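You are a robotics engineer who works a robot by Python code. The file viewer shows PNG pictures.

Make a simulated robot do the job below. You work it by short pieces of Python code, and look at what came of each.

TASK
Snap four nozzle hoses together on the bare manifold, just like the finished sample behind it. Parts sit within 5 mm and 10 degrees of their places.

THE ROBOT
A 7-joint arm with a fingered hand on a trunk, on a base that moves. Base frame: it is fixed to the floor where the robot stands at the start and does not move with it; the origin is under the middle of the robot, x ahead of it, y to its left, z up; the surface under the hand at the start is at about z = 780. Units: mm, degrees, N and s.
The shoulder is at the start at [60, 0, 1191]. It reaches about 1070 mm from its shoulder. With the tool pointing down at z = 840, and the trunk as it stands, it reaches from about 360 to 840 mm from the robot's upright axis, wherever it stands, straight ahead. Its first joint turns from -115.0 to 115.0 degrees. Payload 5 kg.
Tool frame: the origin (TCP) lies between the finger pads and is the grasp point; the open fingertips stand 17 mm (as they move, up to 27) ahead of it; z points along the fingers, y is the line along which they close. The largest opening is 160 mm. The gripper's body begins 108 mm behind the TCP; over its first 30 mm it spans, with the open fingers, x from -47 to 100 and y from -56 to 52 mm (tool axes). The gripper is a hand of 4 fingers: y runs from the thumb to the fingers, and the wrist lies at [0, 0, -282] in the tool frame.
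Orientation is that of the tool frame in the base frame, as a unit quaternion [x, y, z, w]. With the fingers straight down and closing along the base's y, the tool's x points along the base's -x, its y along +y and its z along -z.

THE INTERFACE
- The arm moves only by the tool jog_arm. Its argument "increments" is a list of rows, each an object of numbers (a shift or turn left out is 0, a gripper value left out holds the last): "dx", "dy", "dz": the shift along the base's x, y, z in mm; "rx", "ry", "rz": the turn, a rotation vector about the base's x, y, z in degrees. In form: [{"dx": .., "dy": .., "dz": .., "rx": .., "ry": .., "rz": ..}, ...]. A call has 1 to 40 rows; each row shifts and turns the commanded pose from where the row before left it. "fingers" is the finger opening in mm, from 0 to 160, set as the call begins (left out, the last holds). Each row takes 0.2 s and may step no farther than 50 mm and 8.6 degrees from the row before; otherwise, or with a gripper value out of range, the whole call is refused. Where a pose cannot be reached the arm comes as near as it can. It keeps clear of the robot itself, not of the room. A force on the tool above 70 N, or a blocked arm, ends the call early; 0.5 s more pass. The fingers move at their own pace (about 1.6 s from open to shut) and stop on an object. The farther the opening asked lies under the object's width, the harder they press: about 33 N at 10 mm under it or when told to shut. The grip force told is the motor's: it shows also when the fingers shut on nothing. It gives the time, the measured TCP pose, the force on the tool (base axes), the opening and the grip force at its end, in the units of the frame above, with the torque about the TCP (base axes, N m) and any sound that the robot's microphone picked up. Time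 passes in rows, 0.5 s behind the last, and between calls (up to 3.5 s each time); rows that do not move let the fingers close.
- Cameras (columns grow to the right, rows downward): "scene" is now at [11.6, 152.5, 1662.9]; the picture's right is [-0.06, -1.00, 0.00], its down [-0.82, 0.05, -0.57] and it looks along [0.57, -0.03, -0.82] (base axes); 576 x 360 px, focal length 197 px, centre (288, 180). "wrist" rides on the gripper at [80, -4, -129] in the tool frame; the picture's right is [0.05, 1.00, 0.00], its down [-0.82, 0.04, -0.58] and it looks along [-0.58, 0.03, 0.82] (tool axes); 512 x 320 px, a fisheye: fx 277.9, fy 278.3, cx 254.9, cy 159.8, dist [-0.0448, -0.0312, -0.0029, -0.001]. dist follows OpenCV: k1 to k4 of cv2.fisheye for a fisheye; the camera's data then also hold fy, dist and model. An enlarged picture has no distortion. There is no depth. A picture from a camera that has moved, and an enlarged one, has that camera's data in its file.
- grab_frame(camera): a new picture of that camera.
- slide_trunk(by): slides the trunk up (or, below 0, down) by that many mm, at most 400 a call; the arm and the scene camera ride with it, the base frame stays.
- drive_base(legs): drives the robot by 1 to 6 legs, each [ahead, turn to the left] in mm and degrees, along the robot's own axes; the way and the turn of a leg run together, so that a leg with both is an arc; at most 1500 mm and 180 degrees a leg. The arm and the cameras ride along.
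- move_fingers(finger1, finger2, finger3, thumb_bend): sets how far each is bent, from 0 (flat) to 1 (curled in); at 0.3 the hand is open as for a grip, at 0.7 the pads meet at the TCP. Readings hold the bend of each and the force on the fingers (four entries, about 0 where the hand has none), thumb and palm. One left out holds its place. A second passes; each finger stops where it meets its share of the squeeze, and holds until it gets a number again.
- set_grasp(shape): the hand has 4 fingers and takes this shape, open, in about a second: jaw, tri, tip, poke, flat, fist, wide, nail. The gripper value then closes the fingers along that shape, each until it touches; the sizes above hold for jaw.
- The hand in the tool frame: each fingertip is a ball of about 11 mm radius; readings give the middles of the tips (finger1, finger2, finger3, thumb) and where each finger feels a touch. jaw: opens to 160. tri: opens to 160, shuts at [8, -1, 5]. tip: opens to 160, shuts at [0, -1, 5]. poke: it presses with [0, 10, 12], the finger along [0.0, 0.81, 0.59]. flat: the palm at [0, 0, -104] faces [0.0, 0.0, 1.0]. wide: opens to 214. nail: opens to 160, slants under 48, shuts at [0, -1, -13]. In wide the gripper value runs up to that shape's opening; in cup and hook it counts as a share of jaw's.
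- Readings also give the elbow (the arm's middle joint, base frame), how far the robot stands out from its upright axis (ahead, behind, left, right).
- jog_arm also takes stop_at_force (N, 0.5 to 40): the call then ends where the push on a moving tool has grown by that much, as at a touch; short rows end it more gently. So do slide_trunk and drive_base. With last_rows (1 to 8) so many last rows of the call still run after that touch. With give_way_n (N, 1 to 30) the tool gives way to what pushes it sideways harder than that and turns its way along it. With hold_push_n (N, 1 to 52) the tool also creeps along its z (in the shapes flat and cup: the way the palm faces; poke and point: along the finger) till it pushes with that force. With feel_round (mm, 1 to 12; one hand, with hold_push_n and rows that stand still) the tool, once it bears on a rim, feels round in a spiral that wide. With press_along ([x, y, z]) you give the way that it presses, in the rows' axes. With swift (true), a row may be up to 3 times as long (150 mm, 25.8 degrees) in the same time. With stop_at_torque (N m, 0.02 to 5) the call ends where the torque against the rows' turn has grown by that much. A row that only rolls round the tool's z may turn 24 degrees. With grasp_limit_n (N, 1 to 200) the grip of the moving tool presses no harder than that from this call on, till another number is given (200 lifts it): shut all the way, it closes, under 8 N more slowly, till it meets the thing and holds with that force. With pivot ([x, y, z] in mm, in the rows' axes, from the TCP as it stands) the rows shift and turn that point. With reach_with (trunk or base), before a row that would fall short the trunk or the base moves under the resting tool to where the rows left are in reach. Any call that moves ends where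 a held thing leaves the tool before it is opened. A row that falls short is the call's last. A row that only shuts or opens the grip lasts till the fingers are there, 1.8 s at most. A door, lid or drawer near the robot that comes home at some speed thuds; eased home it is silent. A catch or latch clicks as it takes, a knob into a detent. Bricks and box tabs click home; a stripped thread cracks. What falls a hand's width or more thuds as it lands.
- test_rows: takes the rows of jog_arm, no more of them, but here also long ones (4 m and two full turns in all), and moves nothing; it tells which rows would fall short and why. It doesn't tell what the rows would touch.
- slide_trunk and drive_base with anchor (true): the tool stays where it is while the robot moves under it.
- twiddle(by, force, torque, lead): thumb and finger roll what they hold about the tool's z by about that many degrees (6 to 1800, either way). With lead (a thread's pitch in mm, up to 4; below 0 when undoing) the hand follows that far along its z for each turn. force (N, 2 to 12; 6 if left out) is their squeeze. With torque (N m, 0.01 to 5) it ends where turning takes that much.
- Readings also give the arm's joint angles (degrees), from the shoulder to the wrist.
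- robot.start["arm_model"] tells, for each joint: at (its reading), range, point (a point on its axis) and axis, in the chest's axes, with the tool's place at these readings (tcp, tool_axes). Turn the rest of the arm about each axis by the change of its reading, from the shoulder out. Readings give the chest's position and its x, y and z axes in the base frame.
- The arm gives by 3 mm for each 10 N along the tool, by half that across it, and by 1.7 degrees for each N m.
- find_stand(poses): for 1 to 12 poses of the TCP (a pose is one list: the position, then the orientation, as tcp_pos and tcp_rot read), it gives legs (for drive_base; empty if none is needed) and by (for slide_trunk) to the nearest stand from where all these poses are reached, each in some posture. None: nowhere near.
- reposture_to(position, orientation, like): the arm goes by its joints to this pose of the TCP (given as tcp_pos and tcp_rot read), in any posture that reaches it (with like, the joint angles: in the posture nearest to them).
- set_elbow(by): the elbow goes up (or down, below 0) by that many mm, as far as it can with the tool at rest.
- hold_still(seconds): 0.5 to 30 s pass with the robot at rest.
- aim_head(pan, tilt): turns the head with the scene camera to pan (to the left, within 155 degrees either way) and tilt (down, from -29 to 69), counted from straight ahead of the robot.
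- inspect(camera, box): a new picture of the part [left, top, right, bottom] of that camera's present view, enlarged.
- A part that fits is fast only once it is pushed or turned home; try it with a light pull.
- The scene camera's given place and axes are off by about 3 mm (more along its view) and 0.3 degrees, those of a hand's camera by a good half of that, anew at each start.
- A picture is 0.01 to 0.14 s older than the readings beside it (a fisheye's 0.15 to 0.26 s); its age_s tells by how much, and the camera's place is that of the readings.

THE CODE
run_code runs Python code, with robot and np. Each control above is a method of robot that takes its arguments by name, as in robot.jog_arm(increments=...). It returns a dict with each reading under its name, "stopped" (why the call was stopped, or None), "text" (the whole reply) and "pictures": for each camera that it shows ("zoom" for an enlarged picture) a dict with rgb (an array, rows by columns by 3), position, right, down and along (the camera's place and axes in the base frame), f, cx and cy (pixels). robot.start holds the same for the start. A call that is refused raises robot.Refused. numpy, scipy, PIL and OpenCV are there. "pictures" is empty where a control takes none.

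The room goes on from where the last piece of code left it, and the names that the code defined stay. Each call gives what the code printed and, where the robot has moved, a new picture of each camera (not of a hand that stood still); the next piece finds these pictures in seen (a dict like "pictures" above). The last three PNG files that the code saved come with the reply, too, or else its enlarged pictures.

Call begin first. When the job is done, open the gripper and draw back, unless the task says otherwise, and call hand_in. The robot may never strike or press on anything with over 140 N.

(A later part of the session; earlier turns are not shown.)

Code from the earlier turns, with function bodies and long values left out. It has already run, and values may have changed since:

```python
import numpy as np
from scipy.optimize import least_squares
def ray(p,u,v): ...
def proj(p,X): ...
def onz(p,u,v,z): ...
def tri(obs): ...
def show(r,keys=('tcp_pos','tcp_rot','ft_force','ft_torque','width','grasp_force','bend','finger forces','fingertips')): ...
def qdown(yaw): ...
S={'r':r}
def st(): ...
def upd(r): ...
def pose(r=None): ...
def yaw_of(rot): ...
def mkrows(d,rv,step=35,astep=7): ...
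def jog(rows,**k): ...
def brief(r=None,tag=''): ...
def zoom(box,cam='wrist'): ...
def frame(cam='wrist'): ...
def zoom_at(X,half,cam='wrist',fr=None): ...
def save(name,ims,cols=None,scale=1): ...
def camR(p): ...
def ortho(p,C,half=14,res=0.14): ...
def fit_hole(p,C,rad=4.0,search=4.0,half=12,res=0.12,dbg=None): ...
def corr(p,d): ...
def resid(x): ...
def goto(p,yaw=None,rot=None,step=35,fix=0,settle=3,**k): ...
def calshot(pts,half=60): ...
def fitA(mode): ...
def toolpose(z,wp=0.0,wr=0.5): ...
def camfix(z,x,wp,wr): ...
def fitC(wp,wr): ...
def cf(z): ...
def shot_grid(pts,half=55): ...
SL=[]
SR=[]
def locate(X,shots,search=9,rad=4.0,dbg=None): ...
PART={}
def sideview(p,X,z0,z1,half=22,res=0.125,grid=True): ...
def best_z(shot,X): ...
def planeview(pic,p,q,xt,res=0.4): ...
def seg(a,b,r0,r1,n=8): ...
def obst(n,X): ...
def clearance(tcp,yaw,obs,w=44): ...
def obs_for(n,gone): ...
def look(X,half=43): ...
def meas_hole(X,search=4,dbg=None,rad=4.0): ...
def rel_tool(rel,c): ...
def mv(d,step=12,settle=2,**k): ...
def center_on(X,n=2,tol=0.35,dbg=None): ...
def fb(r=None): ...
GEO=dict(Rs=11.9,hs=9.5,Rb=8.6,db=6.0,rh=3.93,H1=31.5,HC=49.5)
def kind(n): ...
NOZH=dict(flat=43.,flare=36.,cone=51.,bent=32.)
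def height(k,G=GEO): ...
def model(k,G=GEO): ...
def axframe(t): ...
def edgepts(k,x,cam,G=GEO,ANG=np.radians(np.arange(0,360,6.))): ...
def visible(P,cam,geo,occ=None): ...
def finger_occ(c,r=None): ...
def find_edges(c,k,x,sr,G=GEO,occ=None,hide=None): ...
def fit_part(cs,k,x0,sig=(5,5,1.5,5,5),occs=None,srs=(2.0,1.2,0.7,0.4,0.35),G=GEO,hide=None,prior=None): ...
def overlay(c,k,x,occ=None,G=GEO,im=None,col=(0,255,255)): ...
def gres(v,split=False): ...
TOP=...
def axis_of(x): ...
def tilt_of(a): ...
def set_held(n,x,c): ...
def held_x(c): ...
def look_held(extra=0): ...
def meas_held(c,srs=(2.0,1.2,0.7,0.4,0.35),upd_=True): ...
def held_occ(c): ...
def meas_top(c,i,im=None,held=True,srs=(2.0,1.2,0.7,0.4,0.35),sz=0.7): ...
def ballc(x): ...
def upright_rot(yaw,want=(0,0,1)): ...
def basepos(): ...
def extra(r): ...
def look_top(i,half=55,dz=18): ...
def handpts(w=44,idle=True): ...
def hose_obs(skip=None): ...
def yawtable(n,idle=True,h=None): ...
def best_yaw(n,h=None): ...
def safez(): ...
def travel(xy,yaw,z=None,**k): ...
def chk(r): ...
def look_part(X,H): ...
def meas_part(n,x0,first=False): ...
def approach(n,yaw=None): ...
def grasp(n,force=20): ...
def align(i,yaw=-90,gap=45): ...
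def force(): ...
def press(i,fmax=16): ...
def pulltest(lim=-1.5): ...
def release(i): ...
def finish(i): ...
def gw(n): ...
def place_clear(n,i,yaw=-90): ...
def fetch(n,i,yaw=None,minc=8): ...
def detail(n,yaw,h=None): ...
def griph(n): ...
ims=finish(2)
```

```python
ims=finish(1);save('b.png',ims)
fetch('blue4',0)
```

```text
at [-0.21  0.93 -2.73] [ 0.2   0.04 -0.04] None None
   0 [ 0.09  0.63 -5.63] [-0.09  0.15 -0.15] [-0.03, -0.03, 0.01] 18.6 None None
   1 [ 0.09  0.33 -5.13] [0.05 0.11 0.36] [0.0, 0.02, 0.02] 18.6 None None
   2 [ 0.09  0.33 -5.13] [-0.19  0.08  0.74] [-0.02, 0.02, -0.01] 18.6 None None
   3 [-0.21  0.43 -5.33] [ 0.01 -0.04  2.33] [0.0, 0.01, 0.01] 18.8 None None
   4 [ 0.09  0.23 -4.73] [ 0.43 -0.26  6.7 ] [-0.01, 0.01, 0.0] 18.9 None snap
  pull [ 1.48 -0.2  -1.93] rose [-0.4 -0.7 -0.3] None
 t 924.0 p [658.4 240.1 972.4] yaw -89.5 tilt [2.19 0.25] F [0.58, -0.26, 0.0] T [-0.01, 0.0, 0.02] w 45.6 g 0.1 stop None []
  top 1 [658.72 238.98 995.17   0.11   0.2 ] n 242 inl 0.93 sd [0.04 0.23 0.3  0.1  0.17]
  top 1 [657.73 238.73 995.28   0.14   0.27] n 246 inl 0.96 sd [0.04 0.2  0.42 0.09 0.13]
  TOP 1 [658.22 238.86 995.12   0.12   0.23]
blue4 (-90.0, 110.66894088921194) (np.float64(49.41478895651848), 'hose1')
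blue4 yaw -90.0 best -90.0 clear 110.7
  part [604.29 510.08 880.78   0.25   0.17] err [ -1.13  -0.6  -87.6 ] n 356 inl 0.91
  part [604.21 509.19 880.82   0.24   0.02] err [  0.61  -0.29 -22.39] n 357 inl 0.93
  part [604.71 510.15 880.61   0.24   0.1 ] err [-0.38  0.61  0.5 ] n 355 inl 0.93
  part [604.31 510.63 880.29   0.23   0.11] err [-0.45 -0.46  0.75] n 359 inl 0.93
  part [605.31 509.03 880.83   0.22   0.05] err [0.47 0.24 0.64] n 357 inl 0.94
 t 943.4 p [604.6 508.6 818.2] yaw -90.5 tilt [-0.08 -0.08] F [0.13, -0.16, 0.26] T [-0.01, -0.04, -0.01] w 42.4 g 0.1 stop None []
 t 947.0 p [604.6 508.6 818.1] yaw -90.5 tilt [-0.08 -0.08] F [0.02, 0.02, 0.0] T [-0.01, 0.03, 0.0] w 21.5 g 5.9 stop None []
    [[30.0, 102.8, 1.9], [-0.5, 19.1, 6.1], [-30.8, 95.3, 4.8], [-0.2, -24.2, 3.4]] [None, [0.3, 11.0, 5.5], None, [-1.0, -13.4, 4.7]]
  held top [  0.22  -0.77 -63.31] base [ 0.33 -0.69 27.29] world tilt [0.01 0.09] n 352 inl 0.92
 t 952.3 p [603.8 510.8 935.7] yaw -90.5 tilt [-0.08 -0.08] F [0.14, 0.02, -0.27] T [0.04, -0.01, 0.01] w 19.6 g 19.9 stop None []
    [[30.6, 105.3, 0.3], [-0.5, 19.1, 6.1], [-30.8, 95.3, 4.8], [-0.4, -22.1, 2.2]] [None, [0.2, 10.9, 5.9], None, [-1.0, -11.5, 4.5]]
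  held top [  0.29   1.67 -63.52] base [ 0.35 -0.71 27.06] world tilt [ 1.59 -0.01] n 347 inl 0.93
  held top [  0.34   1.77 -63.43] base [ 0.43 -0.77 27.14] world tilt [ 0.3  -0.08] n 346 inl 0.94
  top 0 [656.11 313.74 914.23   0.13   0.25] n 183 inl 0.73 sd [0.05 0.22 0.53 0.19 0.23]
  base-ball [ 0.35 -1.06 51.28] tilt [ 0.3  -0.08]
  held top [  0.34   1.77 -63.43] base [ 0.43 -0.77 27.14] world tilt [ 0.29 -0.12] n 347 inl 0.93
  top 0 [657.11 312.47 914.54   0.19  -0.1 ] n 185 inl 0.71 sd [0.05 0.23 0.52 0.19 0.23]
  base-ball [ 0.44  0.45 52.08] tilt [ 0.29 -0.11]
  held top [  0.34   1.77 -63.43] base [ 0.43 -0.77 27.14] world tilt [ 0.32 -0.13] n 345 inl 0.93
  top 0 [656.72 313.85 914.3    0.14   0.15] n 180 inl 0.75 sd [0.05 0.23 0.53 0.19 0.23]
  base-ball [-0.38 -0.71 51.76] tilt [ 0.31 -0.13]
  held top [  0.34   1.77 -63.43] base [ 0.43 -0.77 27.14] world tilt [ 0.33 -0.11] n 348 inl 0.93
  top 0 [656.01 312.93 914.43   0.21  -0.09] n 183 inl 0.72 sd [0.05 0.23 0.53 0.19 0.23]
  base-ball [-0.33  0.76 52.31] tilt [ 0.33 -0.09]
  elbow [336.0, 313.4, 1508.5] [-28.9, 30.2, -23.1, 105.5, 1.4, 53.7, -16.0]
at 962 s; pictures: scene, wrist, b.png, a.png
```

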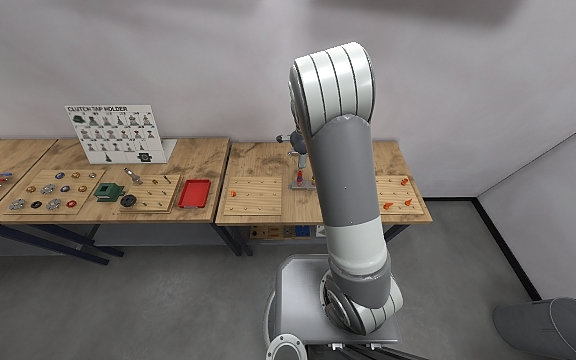

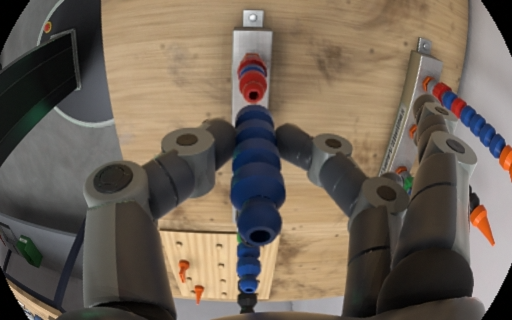

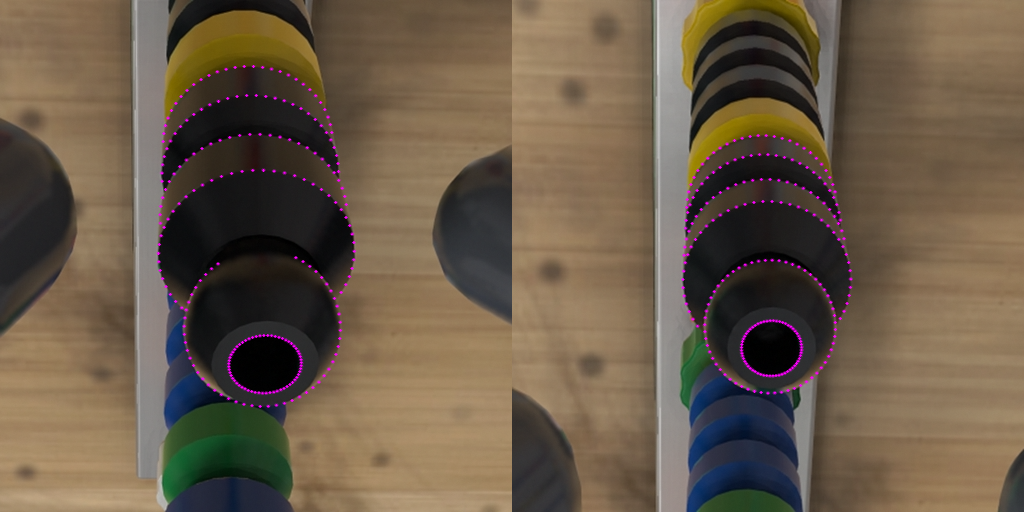

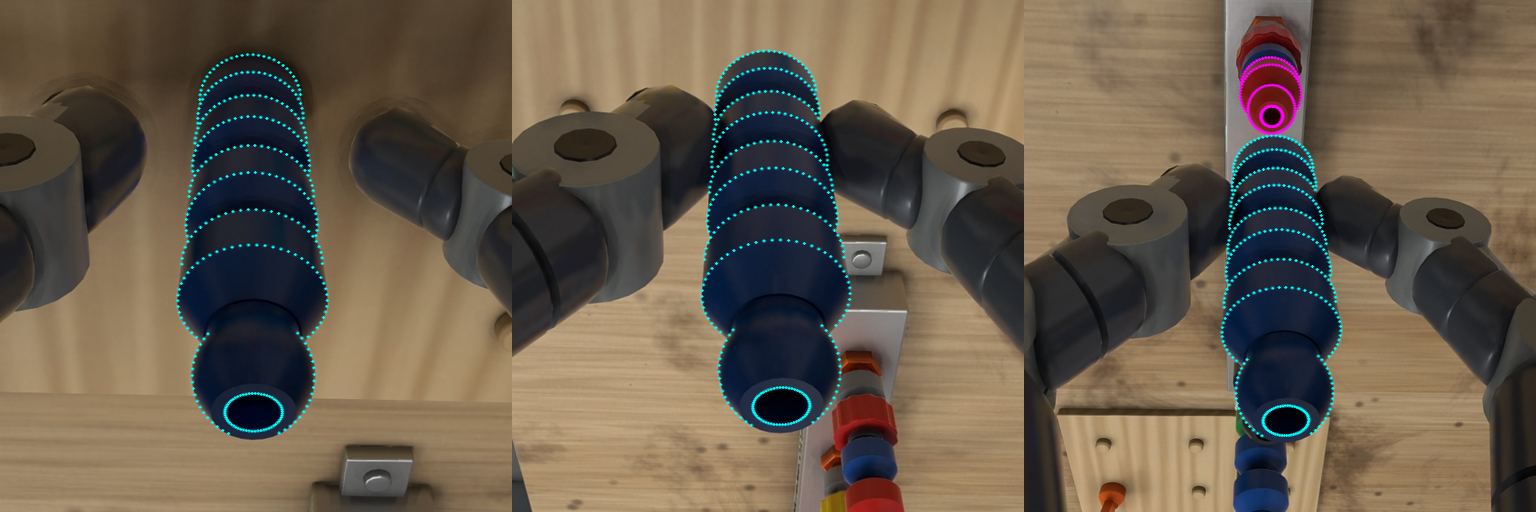

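```python
ims=finish(0);save('b.png',ims)
travel((700,240),0,z=1110,fingers=160)
SS=[]
sp=[np.array([903,y,1015.]) for y in(316,241,166,91)]
for p in[(820,240,1110),(820,130,1110)]:
    r=chk(goto(p,yaw=0,stop_at_force=5));brief();SS.append(shot_grid(sp,half=45))
r=chk(goto((760,200,1110),yaw=0));SS.append(shot_grid([[903,y,815] for y in(316,241,166,91)],half=60))
print([len(s['z']) for s in SS])
save('a.png',[best_z(SS[0],sp[0]),best_z(SS[0],sp[2]),best_z(SS[1],sp[2])]+SS[2]['z'][:3],cols=3)
```

```text
at [ 2.07  0.66 -2.29] [-0.08 -0.44 -0.01] None None
   0 [ 1.87  2.46 -3.09] [-0.04 -0.41 -0.51] [-0.01, 0.0, 0.0] 19.6 None None
   1 [ 0.87  0.86 -4.49] [ 0.58 -0.25  0.29] [-0.01, 0.0, 0.0] 19.6 None None
   2 [ 0.97  0.96 -4.59] [-0.29 -0.6   2.49] [0.0, 0.01, -0.01] 19.5 None None
   3 [ 0.27  0.66 -3.29] [-0.1   0.16  6.36] [0.01, 0.01, 0.01] 19.7 None snap
  pull [-0.13 -0.46 -1.65] rose [0.1 0.1 0.5] None
 t 976.8 p [656.7 313.3 932.1] yaw -89.8 tilt [1.38 0.08] F [-0.11, -0.18, 0.08] T [-0.03, -0.02, 0.04] w 44.3 g 0.0 stop None []
  top 0 [656.77 313.26 995.47   0.18  -0.06] n 352 inl 0.94 sd [0.04 0.2  0.17 0.06 0.12]
  top 0 [657.68 313.74 994.21   0.19   0.12] n 353 inl 0.97 sd [0.03 0.18 0.39 0.05 0.07]
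  TOP 0 [657.23 313.5  994.54   0.19   0.03]
 t 992.6 p [ 819.5  239.7 1109.3] yaw 0.0 tilt [-0.23 -0.23] F [0.2, -0.01, 0.22] T [0.0, 0.01, -0.02] w 159.8 g 0.0 stop None []
 t 998.3 p [ 820.6  131.2 1111.3] yaw -0.1 tilt [ 0.34 -0.11] F [-0.17, -0.22, 0.05] T [0.02, 0.06, 0.0] w 159.8 g 0.0 stop None []
[4, 4, 3]
at 1001 s; pictures: scene, wrist, b.png, a.png
```

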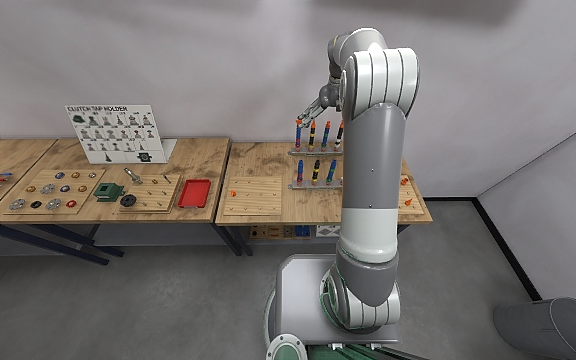

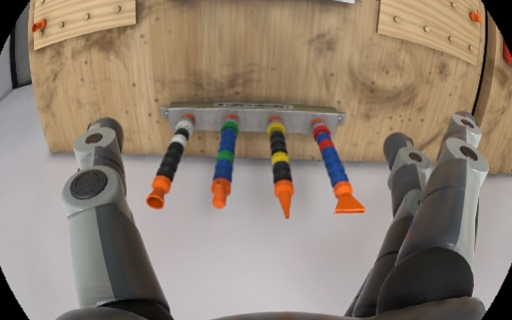

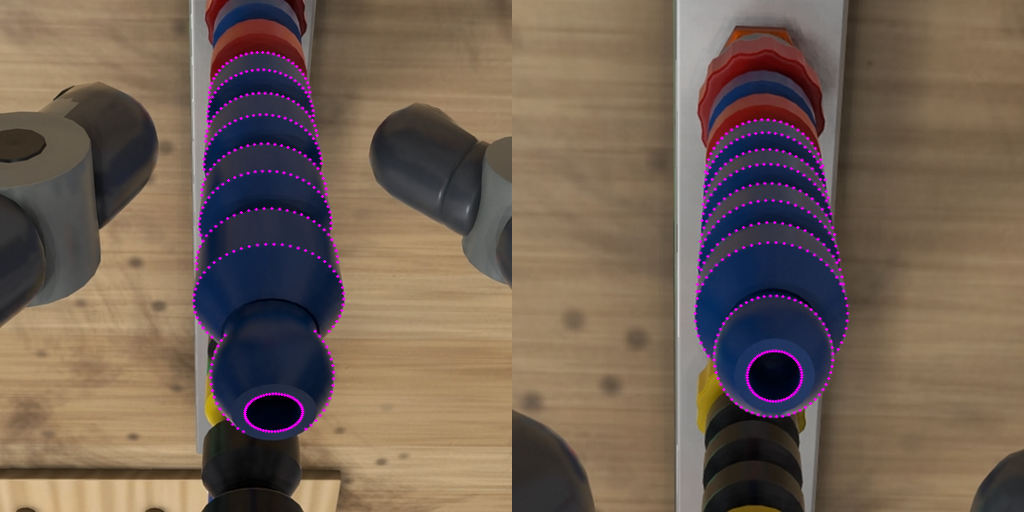

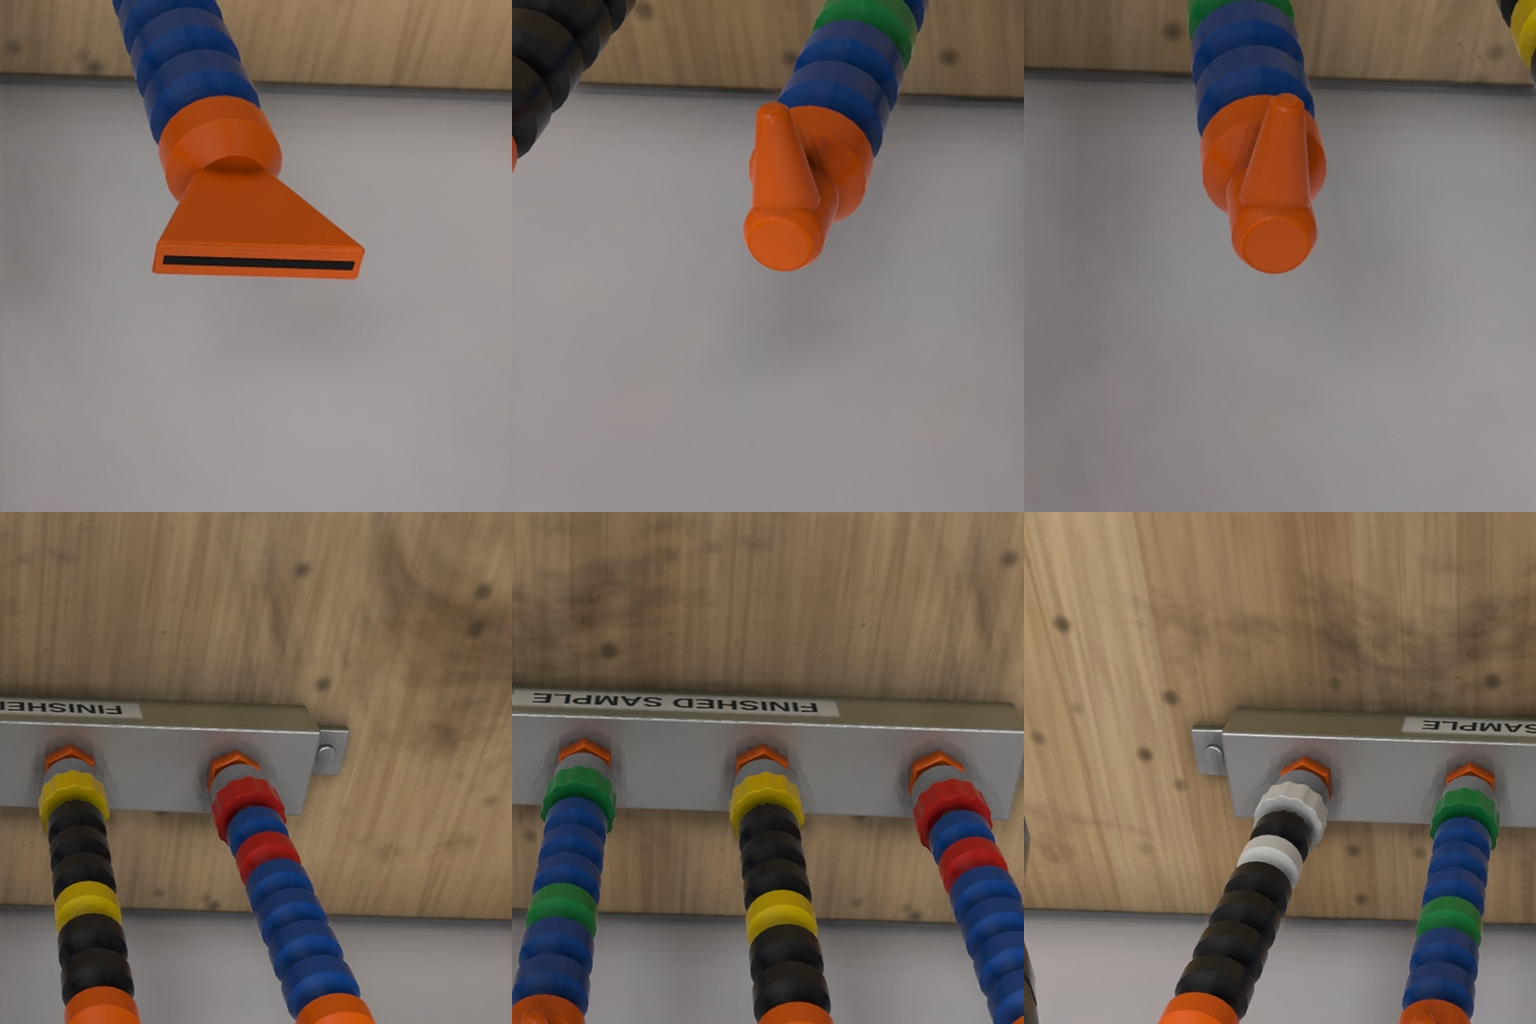

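```python
a=best_z(SS[0],sp[0]);b0=best_z(SS[0],sp[2]);b1=best_z(SS[1],sp[2])
def ang(v): return np.degrees(np.arctan2(v[1],v[0]))
A,B=onz(a,163,260,1026),onz(a,354,266,1026);print('sample slot',A,B,ang(B-A))
T,e=tri([(b0,270,244),(b1,250,244)]);P,e2=tri([(b0,261,106),(b1,262,97)]);print('sample bent',T,P,e,e2,ang(P-T))
m0,m2=SS[2]['z'][0],SS[2]['z'][2]
A,B=onz(m2,190,238,786),onz(m0,327,238,786);print('sample manifold',A,B,ang(B-A))
A,B=onz(m2,203,217,812),onz(m0,319,222,812);print('sample manifold edge',A,B,ang(B-A))
print('own manifold',ang(TOP[0][:3]-TOP[3][:3]))
c=SR[4]['z'][7];A,B=onz(c,(532-410)/.8,(902-819)/.8,832),onz(c,(662-410)/.8,(909-819)/.8,832);print('tray slot',A,B,ang(B-A))
save('a.png',[ortho(a,np.r_[onz(a,258,263,1026)],30,0.15),ortho(b1,np.r_[T[:2]-[10,0],T[2]-5],30,0.15),ortho(SL[2]['z'][4],np.r_[PART['bent']-[10,0,5]],30,0.15),ortho(c,PART['flat'],30,0.15)])
save('b.png',[sideview(SL[2]['z'][4],PART['bent'],780,850,35,0.15)])
print(PART['bent'],best_yaw('bent'),[(y,detail('bent',y)[0]) for y in(0,-180)])
```

```text
sample slot [ 895.76  297.91 1026.  ] [ 894.96  333.85 1026.  ] 91.27454807676526
sample bent [ 899.19  166.26 1016.25] [ 872.62  165.71 1009.2 ] [0.01, 0.01] [0.07, 0.07] -178.8264890726776
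sample manifold [901.05  40.67 786.  ] [894.02 366.37 786.  ] 91.23687205346334
sample manifold edge [877.68  56.79 812.  ] [874.14 351.04 812.  ] 90.68837238325746
own manifold 90.82405743702552
tray slot [ 532.35 -129.28  832.  ] [531.8  -93.82 832.  ] 90.8921020713986
[602.38 649.63 820.36] (-90.0, 255.229432397849) [(0, (231.4, 'manifold')), (-180, (161.9, 'manifold'))]
at 1001 s; pictures: a.png, b.png
```

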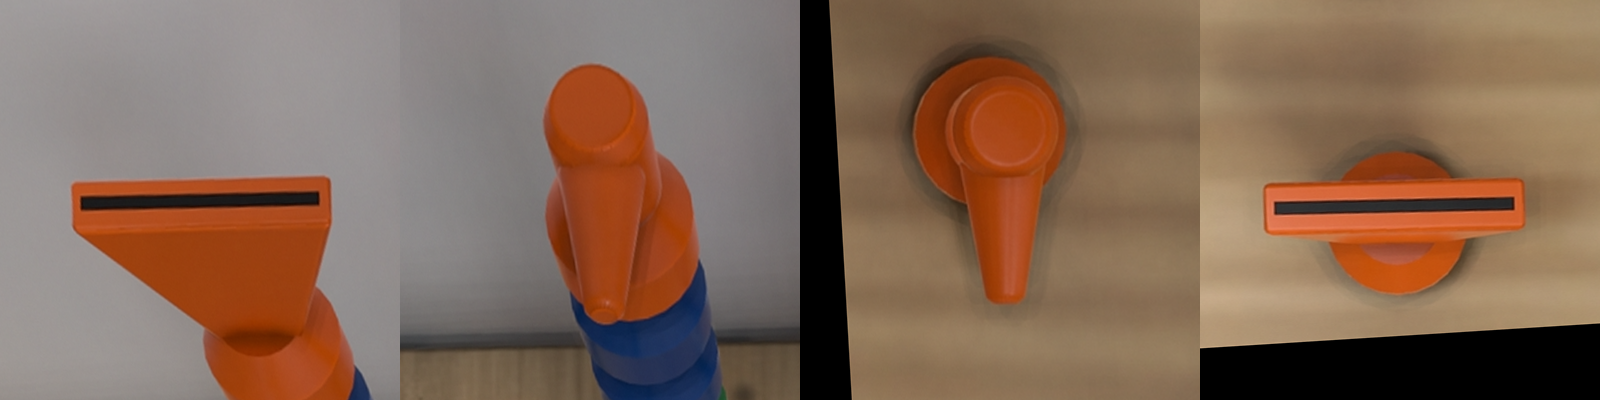

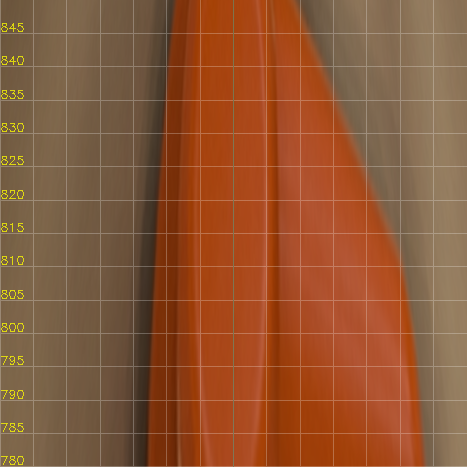

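```python
NOZH['bent']=32.;PART['bent']=np.array([602.4,649.6,822.])
XTRA={'bent':[],'flat':[],'cone':None,'flare':None}
_model=model
def model(k,G=GEO):
    C,Sp,pr,H=_model(k,G)
    if k in XTRA and XTRA[k]: C=C[:2]+list(XTRA[k])
    return C,Sp,pr,H
mv([-120,0,0],step=30)
n='bent';print(place_clear(n,2,-180))
im0=approach(n,yaw=-179);c=look_part(PART[n],32);save('a.png',[im0,c]);CB=c
```

```text
(np.float64(8.661597577522201), 'hose3')
bent yaw -179 best -90.0 clear 255.2
  part [602.87 649.38 821.99   0.11  -0.  ] err [ -0.38   0.61 -85.67] n 72 inl 0.94
  part [603.21 648.53 822.05   0.11  -0.02] err [  0.26  -0.49 -23.24] n 73 inl 0.95
  part [602.74 649.4  821.88   0.12  -0.  ] err [ 1.27 -0.87  1.11] n 73 inl 0.93
  part [602.43 649.45 822.1    0.1   -0.03] err [-0.6  -0.1  -0.67] n 73 inl 0.99
  part [602.44 649.54 822.09   0.1   -0.02] err [-0.6  -0.12 -0.67] n 73 inl 0.97
 t 1019.7 p [603.1 649.9 819. ] yaw -178.9 tilt [-0.11 -0.  ] F [-0.12, 0.08, -0.24] T [0.01, 0.02, 0.0] w 42.9 g 0.1 stop None []
at 1020 s; pictures: scene, wrist, a.png
```

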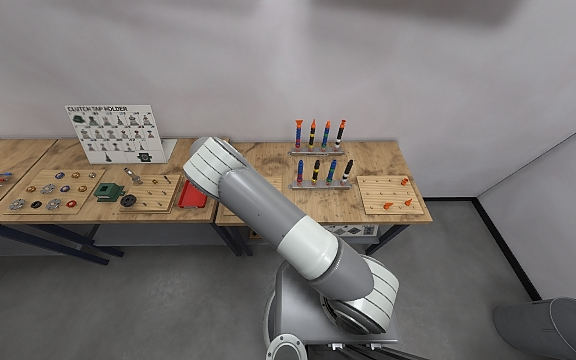

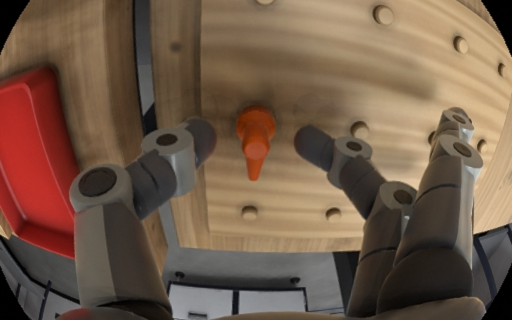

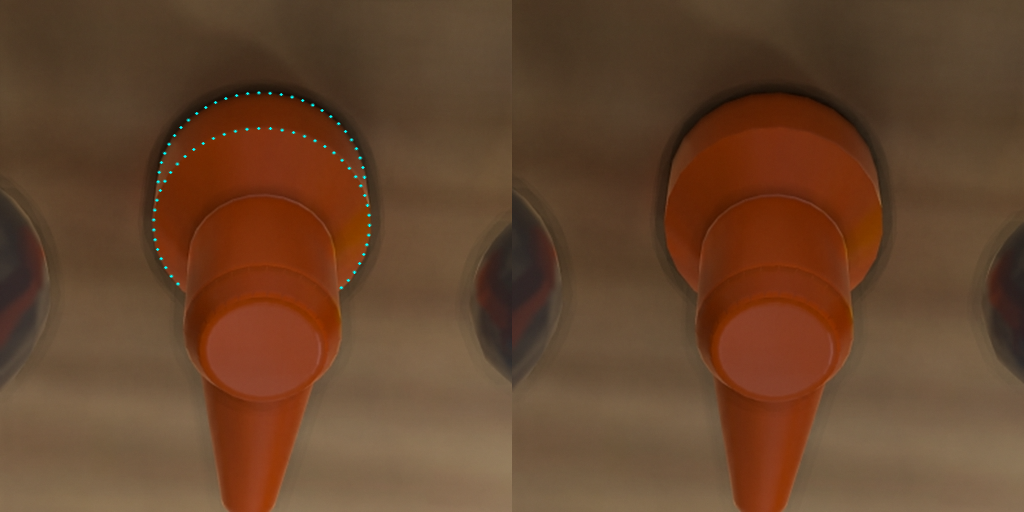

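```python
def calib_circles(c,n,inits):
    k=kind(n);XTRA[k]=[];occ=finger_occ(c)
    x,inf=fit_part(c,k,held_x(c)*[1,1,1,0,0],occs=occ,sig=(3,3,0.3,0.1,0.1));out=[]
    for h,r_,w in inits:
        for sr in(1.2,0.7,0.4):
            XTRA[k]=[(h,r_,w)];idx,E,nr,ww,I=find_edges(c,k,x,sr,GEO,occ);m=I==2
            def res(y):
                XTRA[k]=[(y[0],y[1],w)];P=edgepts(k,x,c['position'])[0][idx[m]];return ((proj(c,P)-E[m])*nr[m]).sum(1)
            f=least_squares(res,[h,r_],loss='soft_l1',f_scale=0.7);h,r_=f.x
        print('  circle',round(h,2),round(r_,2),m.sum(),np.median(abs(f.fun)));out.append((h,r_,w))
    XTRA[k]=out;set_held(n,x,c);return overlay(c,k,x,occ)
_model0=_model
def _model(k,G=GEO):
    C,Sp,pr,H=_model0(k,G)
    if k=='bent': pr=np.array([(0,G['Rs']),(G['hs'],G['Rs']),(15.3,7.6),(28,7.6),(31.2,5.3)])
    return C,Sp,pr,H
im=calib_circles(CB,'bent',[(15.8,7.8,1),(32,5.5,1)])
def spout_dir(c):
    rgb=c['rgb'].astype(int);m=(rgb[...,0]>rgb[...,1]*2.0)&(rgb[...,0]>70)
    x=held_x(c);z=x[2]-7;o=ortho(dict(c,rgb=(m*255).astype(np.uint8)),np.r_[x[:2]-7*np.tan(np.radians(x[3:])),z],32,0.1)>128
    n_=o.shape[0];c0=(n_-1)/2;pts=[]
    for d in np.arange(14,24,1.):
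        row=np.where(o[int(c0+d/0.1)])[0];row=row[abs(row-c0)<100]
        if len(row)>20: pts.append((d,(c0-row.mean())*0.1))
    pts=np.array(pts);return np.degrees(np.arctan2(pts[:,1],-pts[:,0])).mean()%360 if len(pts) else None,pts[[0,-1]]
im1,im2=grasp(n)
save('a.png',[im,im1,im2])
```

```text
circle 16.29 7.89 34 0.36135490629534706
  circle 33.57 5.46 60 0.8742963853714807
 t 1024.2 p [602.6 649.2 819.1] yaw -178.9 tilt [-0.11 -0.  ] F [-0.1, -0.07, 0.13] T [-0.01, 0.03, -0.02] w 12.2 g 5.8 stop None []
    [[30.2, 95.5, 4.7], [-0.3, 14.0, 5.8], [-29.4, 94.5, 3.9], [-0.7, -20.0, 4.0]] [None, [-1.8, 5.8, 5.9], None, [-0.4, -9.9, 4.8]]
  held top [-0.57 -1.3  -4.23] base [-0.55 -2.18 27.76] world tilt [ 0.11 -1.58] n 140 inl 0.94
 t 1028.8 p [603.1 648.5 936.2] yaw -178.7 tilt [-0.    0.23] F [-0.13, -0.03, 0.18] T [0.01, 0.02, 0.0] w 11.1 g 20.1 stop None []
    [[31.0, 96.2, 3.9], [-0.5, 12.6, 6.3], [-30.2, 95.1, 4.4], [0.2, -18.5, 3.7]] [None, [-1.6, 6.5, 6.3], None, [-1.3, -8.6, 4.0]]
  held top [-0.6  -0.85 -4.82] base [-0.65 -2.52 27.14] world tilt [ 0.15 -3.23] n 132 inl 0.98
at 1029 s; pictures: scene, wrist, a.png
```

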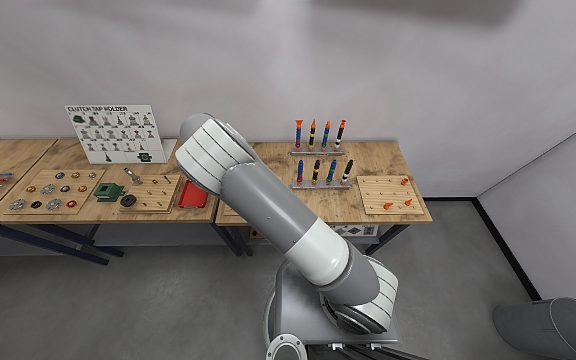

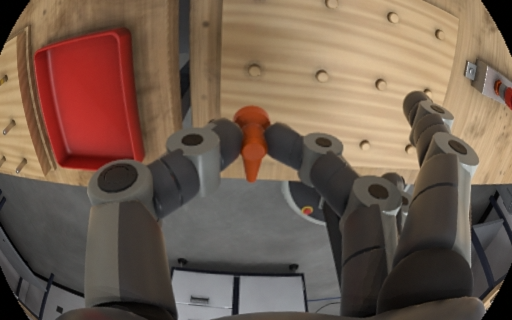

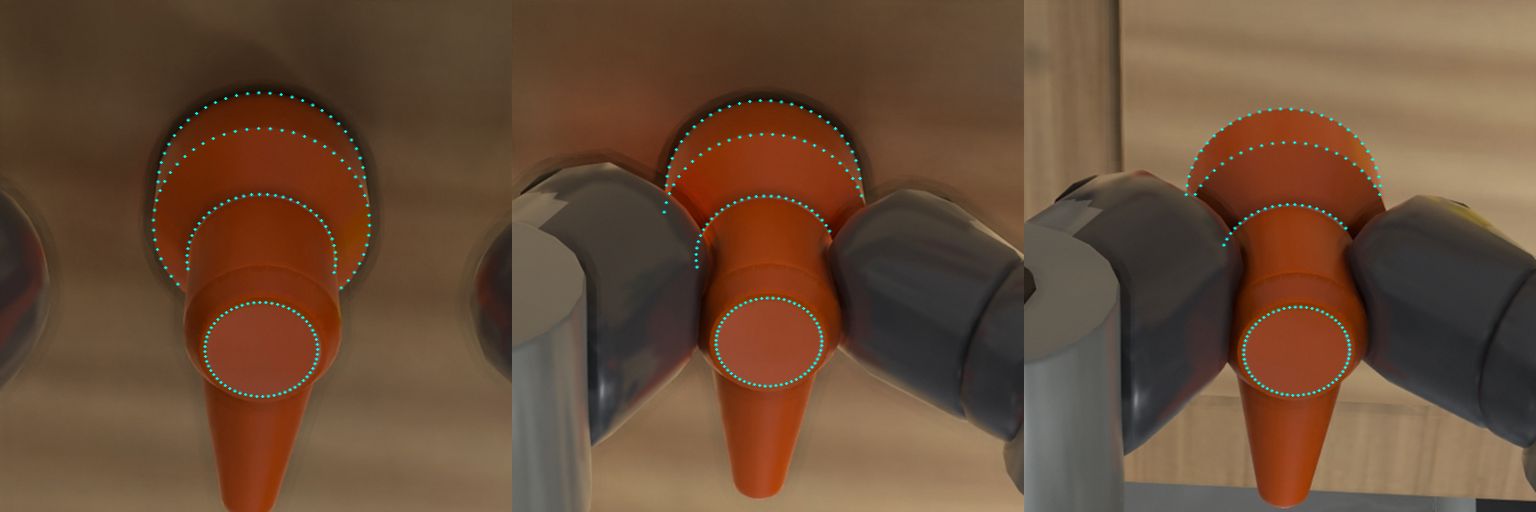

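```python
im3=align(2,yaw=-179)
c=look_held(0);x,im4,_=meas_held(c,upd_=False)
def spout_dir(c,x):
    rgb=c['rgb'].astype(float);m=(rgb[...,0]>rgb[...,1]*1.9)&(rgb[...,0]>70)
    z=x[2]-7;o=ortho(dict(c,rgb=(m*255).astype(np.uint8)),np.r_[x[:2]-7*np.tan(np.radians(x[3:])),z],32,0.1)>128
    c0=(o.shape[0]-1)/2;pts=[]
    for d in np.arange(14,24,1.):
        row=np.where(o[int(c0+d/0.1)])[0];row=row[abs(row-c0)<100]
        if len(row)>20: pts.append((d,(c0-row.mean())*0.1))
    pts=np.array(pts);return (np.degrees(np.arctan2(pts[:,1],-pts[:,0]))%360)
print(spout_dir(c,x))
p,q=pose();H=handpts(44);P=p-[0,0,S['d'][2]+4]+q.apply(H[:,:3])
for j in(1,3):
    d=np.hypot(np.maximum(np.hypot(P[:,0]-TOP[j][0],P[:,1]-TOP[j][1])-9,0),np.maximum(P[:,2]-TOP[j][2],0))-H[:,3];print(j,d.min())
save('a.png',[im3,im4])
```

```text
held top [-0.25 -0.84 -5.2 ] base [-0.37 -2.69 26.75] world tilt [ 0.26 -0.13] n 130 inl 0.98
  top 2 [659.75 162.24 995.05   0.2   -0.15] n 243 inl 0.91 sd [0.19 0.05 0.46 0.12 0.09]
  base-ball [ 0.61  2.24 51.76] tilt [ 0.26 -0.13]
  held top [-0.25 -0.84 -5.2 ] base [-0.37 -2.69 26.75] world tilt [ 0.21 -0.2 ] n 132 inl 0.99
  top 2 [659.   161.88 995.41   0.14  -0.17] n 246 inl 0.89 sd [0.19 0.04 0.46 0.12 0.1 ]
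  base-ball [-0.31  0.32 52.46] tilt [ 0.25 -0.14]
  elbow [321.4, 288.9, 1522.4] [-28.0, 27.1, -41.0, 101.9, -1.5, 67.5, 51.6]
  held top [-0.25 -0.84 -5.2 ] base [-0.37 -2.69 26.75] world tilt [ 0.21 -0.07] n 132 inl 0.98
[182.26 182.57 182.51 182.53 182.39 182.26 182.29 182.32 182.21 182.24]
1 24.922850253641947
3 18.978329864982197
at 1037 s; pictures: scene, wrist, a.png
```

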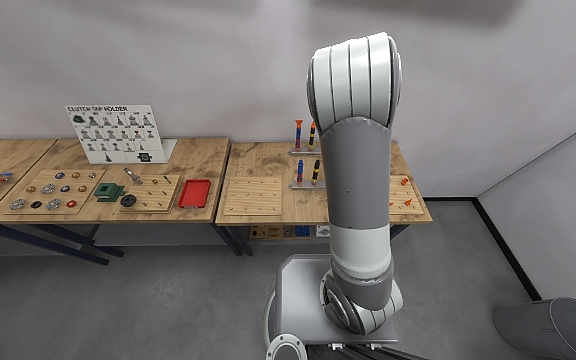

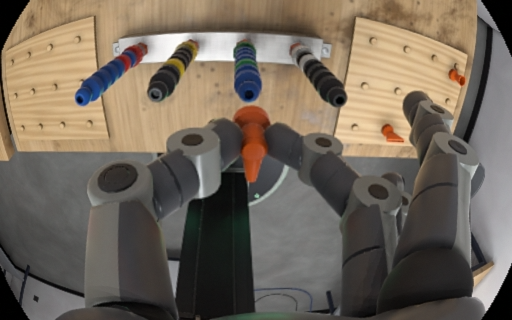

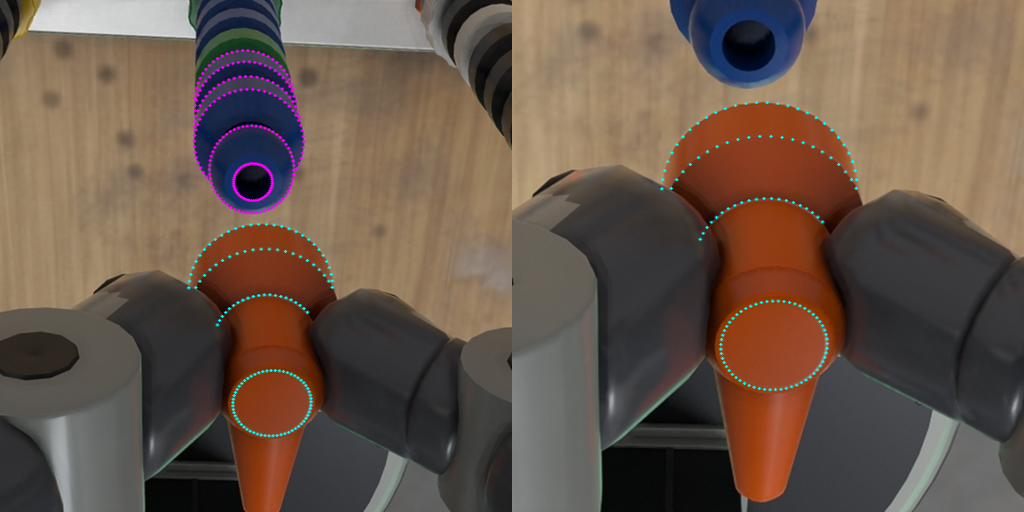

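```python
ims=finish(2);save('b.png',ims)
n='flare';print(best_yaw(n),place_clear(n,3))
im0=approach(n);c=look_part(PART[n],36);save('a.png',[im0,c]);CB=c
```

```text
at [-0.21  0.52 -3.94] [ 0.39 -0.13 -0.14] None None
   0 [ 0.79  0.62 -4.54] [ 0.52 -0.02  0.46] [-0.04, -0.02, 0.02] 11.2 None None
   1 [ 0.89  0.72 -4.74] [-0.16  0.03  2.14] [-0.03, -0.02, -0.03] 11.2 None None
   2 [ 1.09  0.62 -4.34] [0.06 0.06 5.58] [0.0, 0.05, -0.01] 11.6 None snap
  pull [ 0.33 -0.43 -2.41] rose [-1.   0.7  0.2] None
 t 1052.2 p [ 659.8  162.4 1012.7] yaw -178.7 tilt [ 0.04 -3.21] F [-0.11, -0.12, -0.38] T [0.02, -0.01, 0.01] w 44.6 g 0.1 stop None []
  top 2 [ 659.74  162.82 1016.61    0.11   -0.25] n 167 inl 0.96 sd [0.25 0.07 0.39 0.23 0.17]
  top 2 [ 659.36  163.74 1016.57    0.4    -0.11] n 164 inl 0.96 sd [0.23 0.07 0.5  0.21 0.18]
  TOP 2 [ 659.55  163.28 1016.49    0.25   -0.18]
(-90.0, 42.14471158935982) (np.float64(42.3272385662453), 'hose2')
flare yaw -90.0 best -90.0 clear 42.1
  part [ 674.6  -243.21  825.17    0.51   -0.39] err [ -0.05   0.6  -90.57] n 116 inl 0.83
  part [ 674.34 -241.79  825.2    -0.13    0.19] err [  0.6    0.27 -21.51] n 127 inl 0.88
  part [ 673.83 -242.72  825.31    0.14    0.19] err [-0.26  0.43 -0.9 ] n 124 inl 0.85
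  part [ 673.66 -242.72  825.33   -0.13    0.18] err [-0.36  0.44 -0.89] n 128 inl 0.87
  part [ 673.99 -242.94  825.24   -0.11    0.21] err [ 0.55 -0.33 -0.45] n 129 inl 0.88
 t 1071.8 p [ 673.2 -242.8  815.2] yaw -89.9 tilt [ 0.08 -0.08] F [-0.1, 0.0, -0.39] T [0.0, 0.03, -0.04] w 41.1 g 0.1 stop None []
at 1072 s; pictures: scene, wrist, b.png, a.png
```

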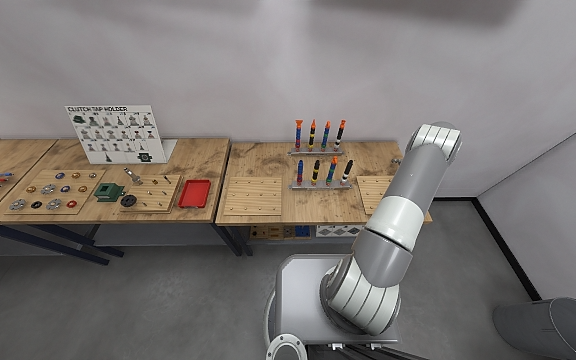

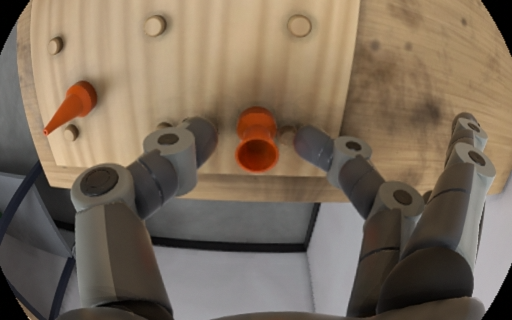

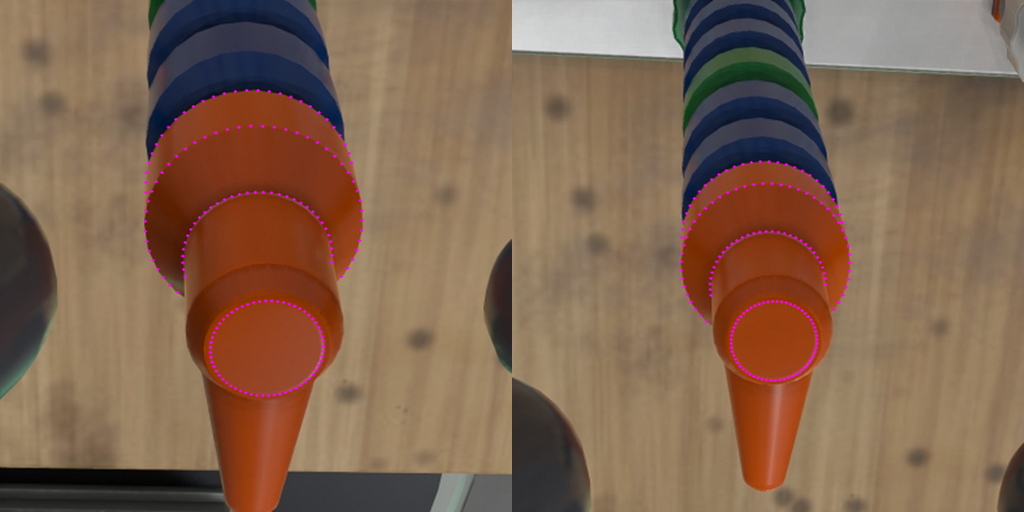

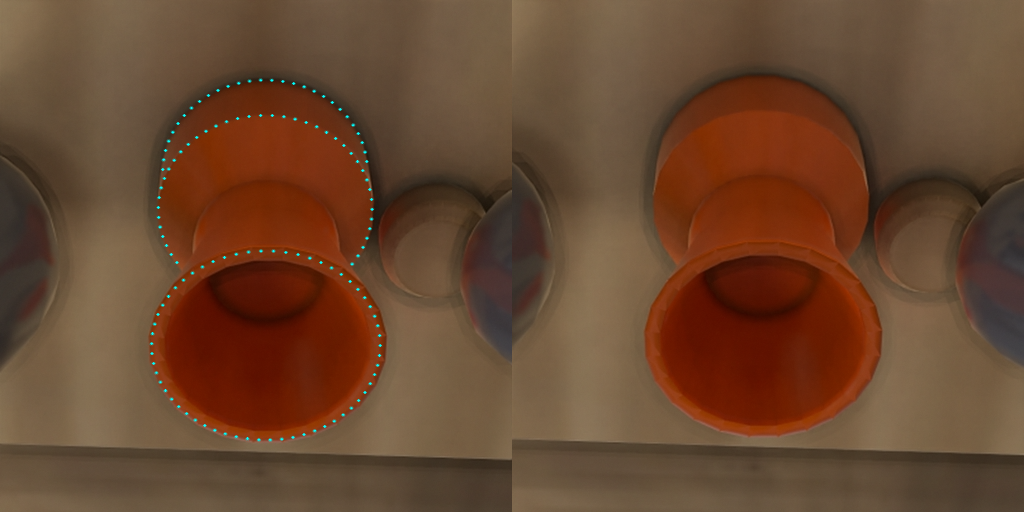

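```python
im=calib_circles(CB,'flare',[(35.5,11.25,1),(16.3,7.8,0.6)])
im1,im2=grasp(n);im3=align(3);save('a.png',[im,im2,im3])
```

```text
circle 35.56 11.36 60 0.6660503692175361
  circle 16.0 7.78 31 1.046845467048289
 t 1076.2 p [ 673.2 -242.8  815.2] yaw -89.9 tilt [ 0.08 -0.08] F [-0.16, 0.17, 0.02] T [-0.02, 0.03, 0.01] w 12.7 g 5.9 stop None []
    [[30.3, 100.2, 2.8], [-0.2, 17.1, 7.0], [-29.7, 93.9, 5.2], [-0.5, -18.3, 4.6]] [None, [-1.2, 9.6, 5.7], None, [0.9, -8.7, 2.8]]
  held top [ -0.31   0.98 -10.67] base [-0.42 -0.31 25.31] world tilt [2.   0.23] n 141 inl 0.99
 t 1080.8 p [ 672.7 -243.   935.1] yaw -89.9 tilt [ 0.08 -0.08] F [-0.32, 0.02, -0.09] T [-0.03, 0.0, 0.02] w 13.1 g 20.4 stop None []
    [[30.2, 94.8, 3.9], [0.2, 15.9, 6.2], [-30.3, 96.1, 3.3], [0.1, -17.9, 3.1]] [None, [-0.9, 9.1, 3.6], None, [1.4, -8.9, 2.0]]
  held top [ -0.34   1.26 -11.65] base [-0.49 -0.29 24.31] world tilt [2.42 0.3 ] n 135 inl 0.99
  held top [ -0.03   1.4  -12.26] base [-0.36 -0.26 23.7 ] world tilt [0.25 0.35] n 135 inl 0.91
  top 3 [659.78  88.27 995.14   0.29   0.24] n 346 inl 0.87 sd [0.04 0.17 0.44 0.05 0.07]
  base-ball [ 1.06 -0.5  52.7 ] tilt [0.25 0.35]
  held top [ -0.03   1.4  -12.26] base [-0.36 -0.26 23.7 ] world tilt [0.2  0.45] n 134 inl 0.90
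  top 3 [660.11  87.28 994.94   0.21   0.26] n 349 inl 0.86 sd [0.04 0.18 0.44 0.05 0.07]
  base-ball [ 0.03  0.46 52.41] tilt [0.18 0.36]
  elbow [318.9, 203.6, 1533.9] [0.0, 23.3, -17.6, 101.6, -7.5, 63.4, -38.4]
at 1088 s; pictures: scene, wrist, a.png
```

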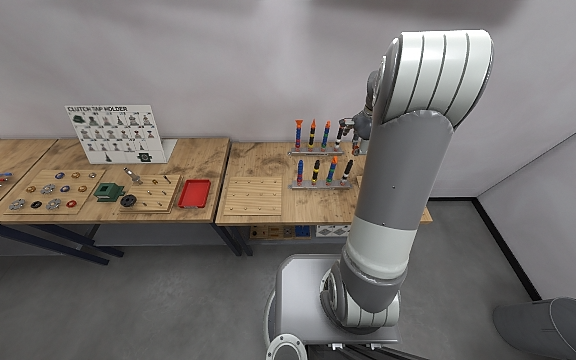

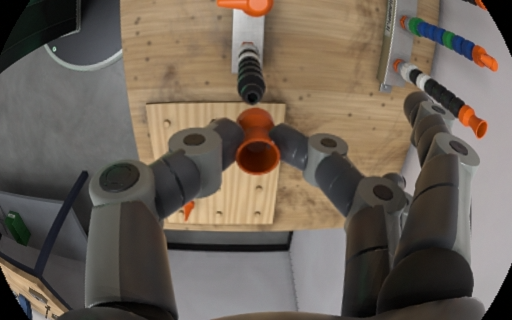

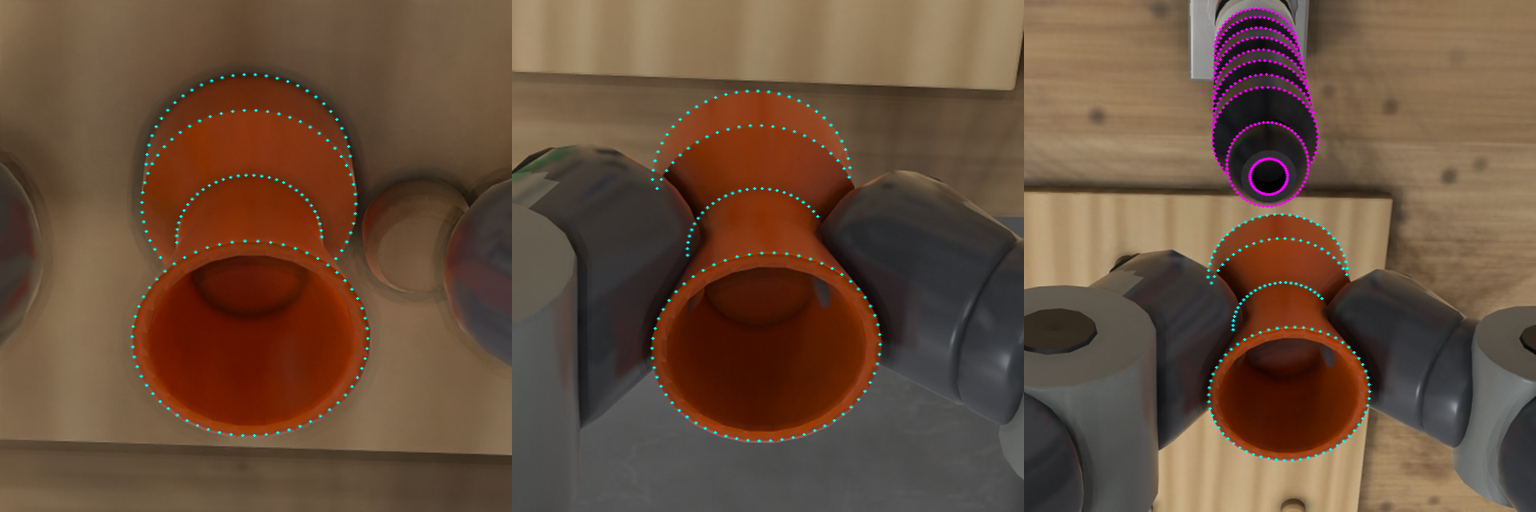

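```python
ims=finish(3);save('b.png',ims)
n='cone';PART[n]=np.array([555.,-224.5,841.]);print(best_yaw(n),place_clear(n,1))
im0=approach(n);c=look_part(PART[n],51);save('a.png',[im0,c]);CB=c
```

```text
at [-0.57  1.36 -0.89] [0.11 0.18 0.08] None None
   0 [ 0.03  1.16 -3.09] [ 0.1   0.09 -0.4 ] [0.02, -0.01, 0.01] 13.2 None None
   1 [ 0.63  0.86 -4.09] [ 0.17 -0.47 -0.22] [0.02, -0.01, -0.01] 13.2 None None
   2 [ 0.63  0.86 -3.99] [-0.28 -0.27 -0.18] [0.0, 0.02, 0.02] 13.2 None None
   3 [ 0.73  0.86 -4.49] [ 0.04 -0.01  1.82] [0.04, 0.01, -0.01] 13.4 None None
   4 [ 0.83  0.86 -3.99] [-0.28 -0.3   6.59] [-0.03, 0.01, -0.02] 13.5 None snap
  pull [ 0.04  0.25 -1.96] rose [-0.6 -0.2  0.4] None
 t 1105.3 p [ 659.8   88.  1008.2] yaw -89.9 tilt [2.51 0.24] F [0.0, 0.03, 0.06] T [-0.03, 0.0, 0.02] w 44.3 g 0.1 stop None []
  top 3 [ 660.34   87.7  1020.22    0.19    0.18] n 162 inl 0.99 sd [0.05 0.18 0.27 0.14 0.18]
  top 3 [ 660.22   87.99 1019.75    0.26   -0.18] n 154 inl 0.85 sd [0.07 0.22 0.42 0.16 0.23]
  TOP 3 [ 660.28   87.84 1019.93    0.22    0.  ]
(-90.0, 81.69032314038812) (np.float64(42.445628723909806), 'hose2')
cone yaw -90.0 best -90.0 clear 81.7
  part [ 553.62 -222.51  840.99    0.12    0.4 ] err [ -0.58   1.65 -89.32] n 134 inl 0.94
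  part [ 554.36 -222.53  840.88    0.03    0.61] err [ -0.99  -0.22 -22.8 ] n 130 inl 0.90
  part [ 554.17 -222.76  840.96    0.2     0.18] err [0.63 0.18 0.91] n 110 inl 0.88
  part [ 554.02 -222.67  840.92    0.12    0.18] err [0.52 0.27 0.87] n 106 inl 0.92
  part [ 554.39 -223.43  841.08    0.01    0.04] err [-0.52  0.02  0.53] n 111 inl 0.87
 t 1124.6 p [ 555.  -223.5  816.2] yaw -89.9 tilt [ 0.16 -0.16] F [-0.33, 0.17, -0.25] T [-0.02, 0.04, -0.02] w 42.7 g 0.1 stop None []
at 1125 s; pictures: scene, wrist, b.png, a.png
```

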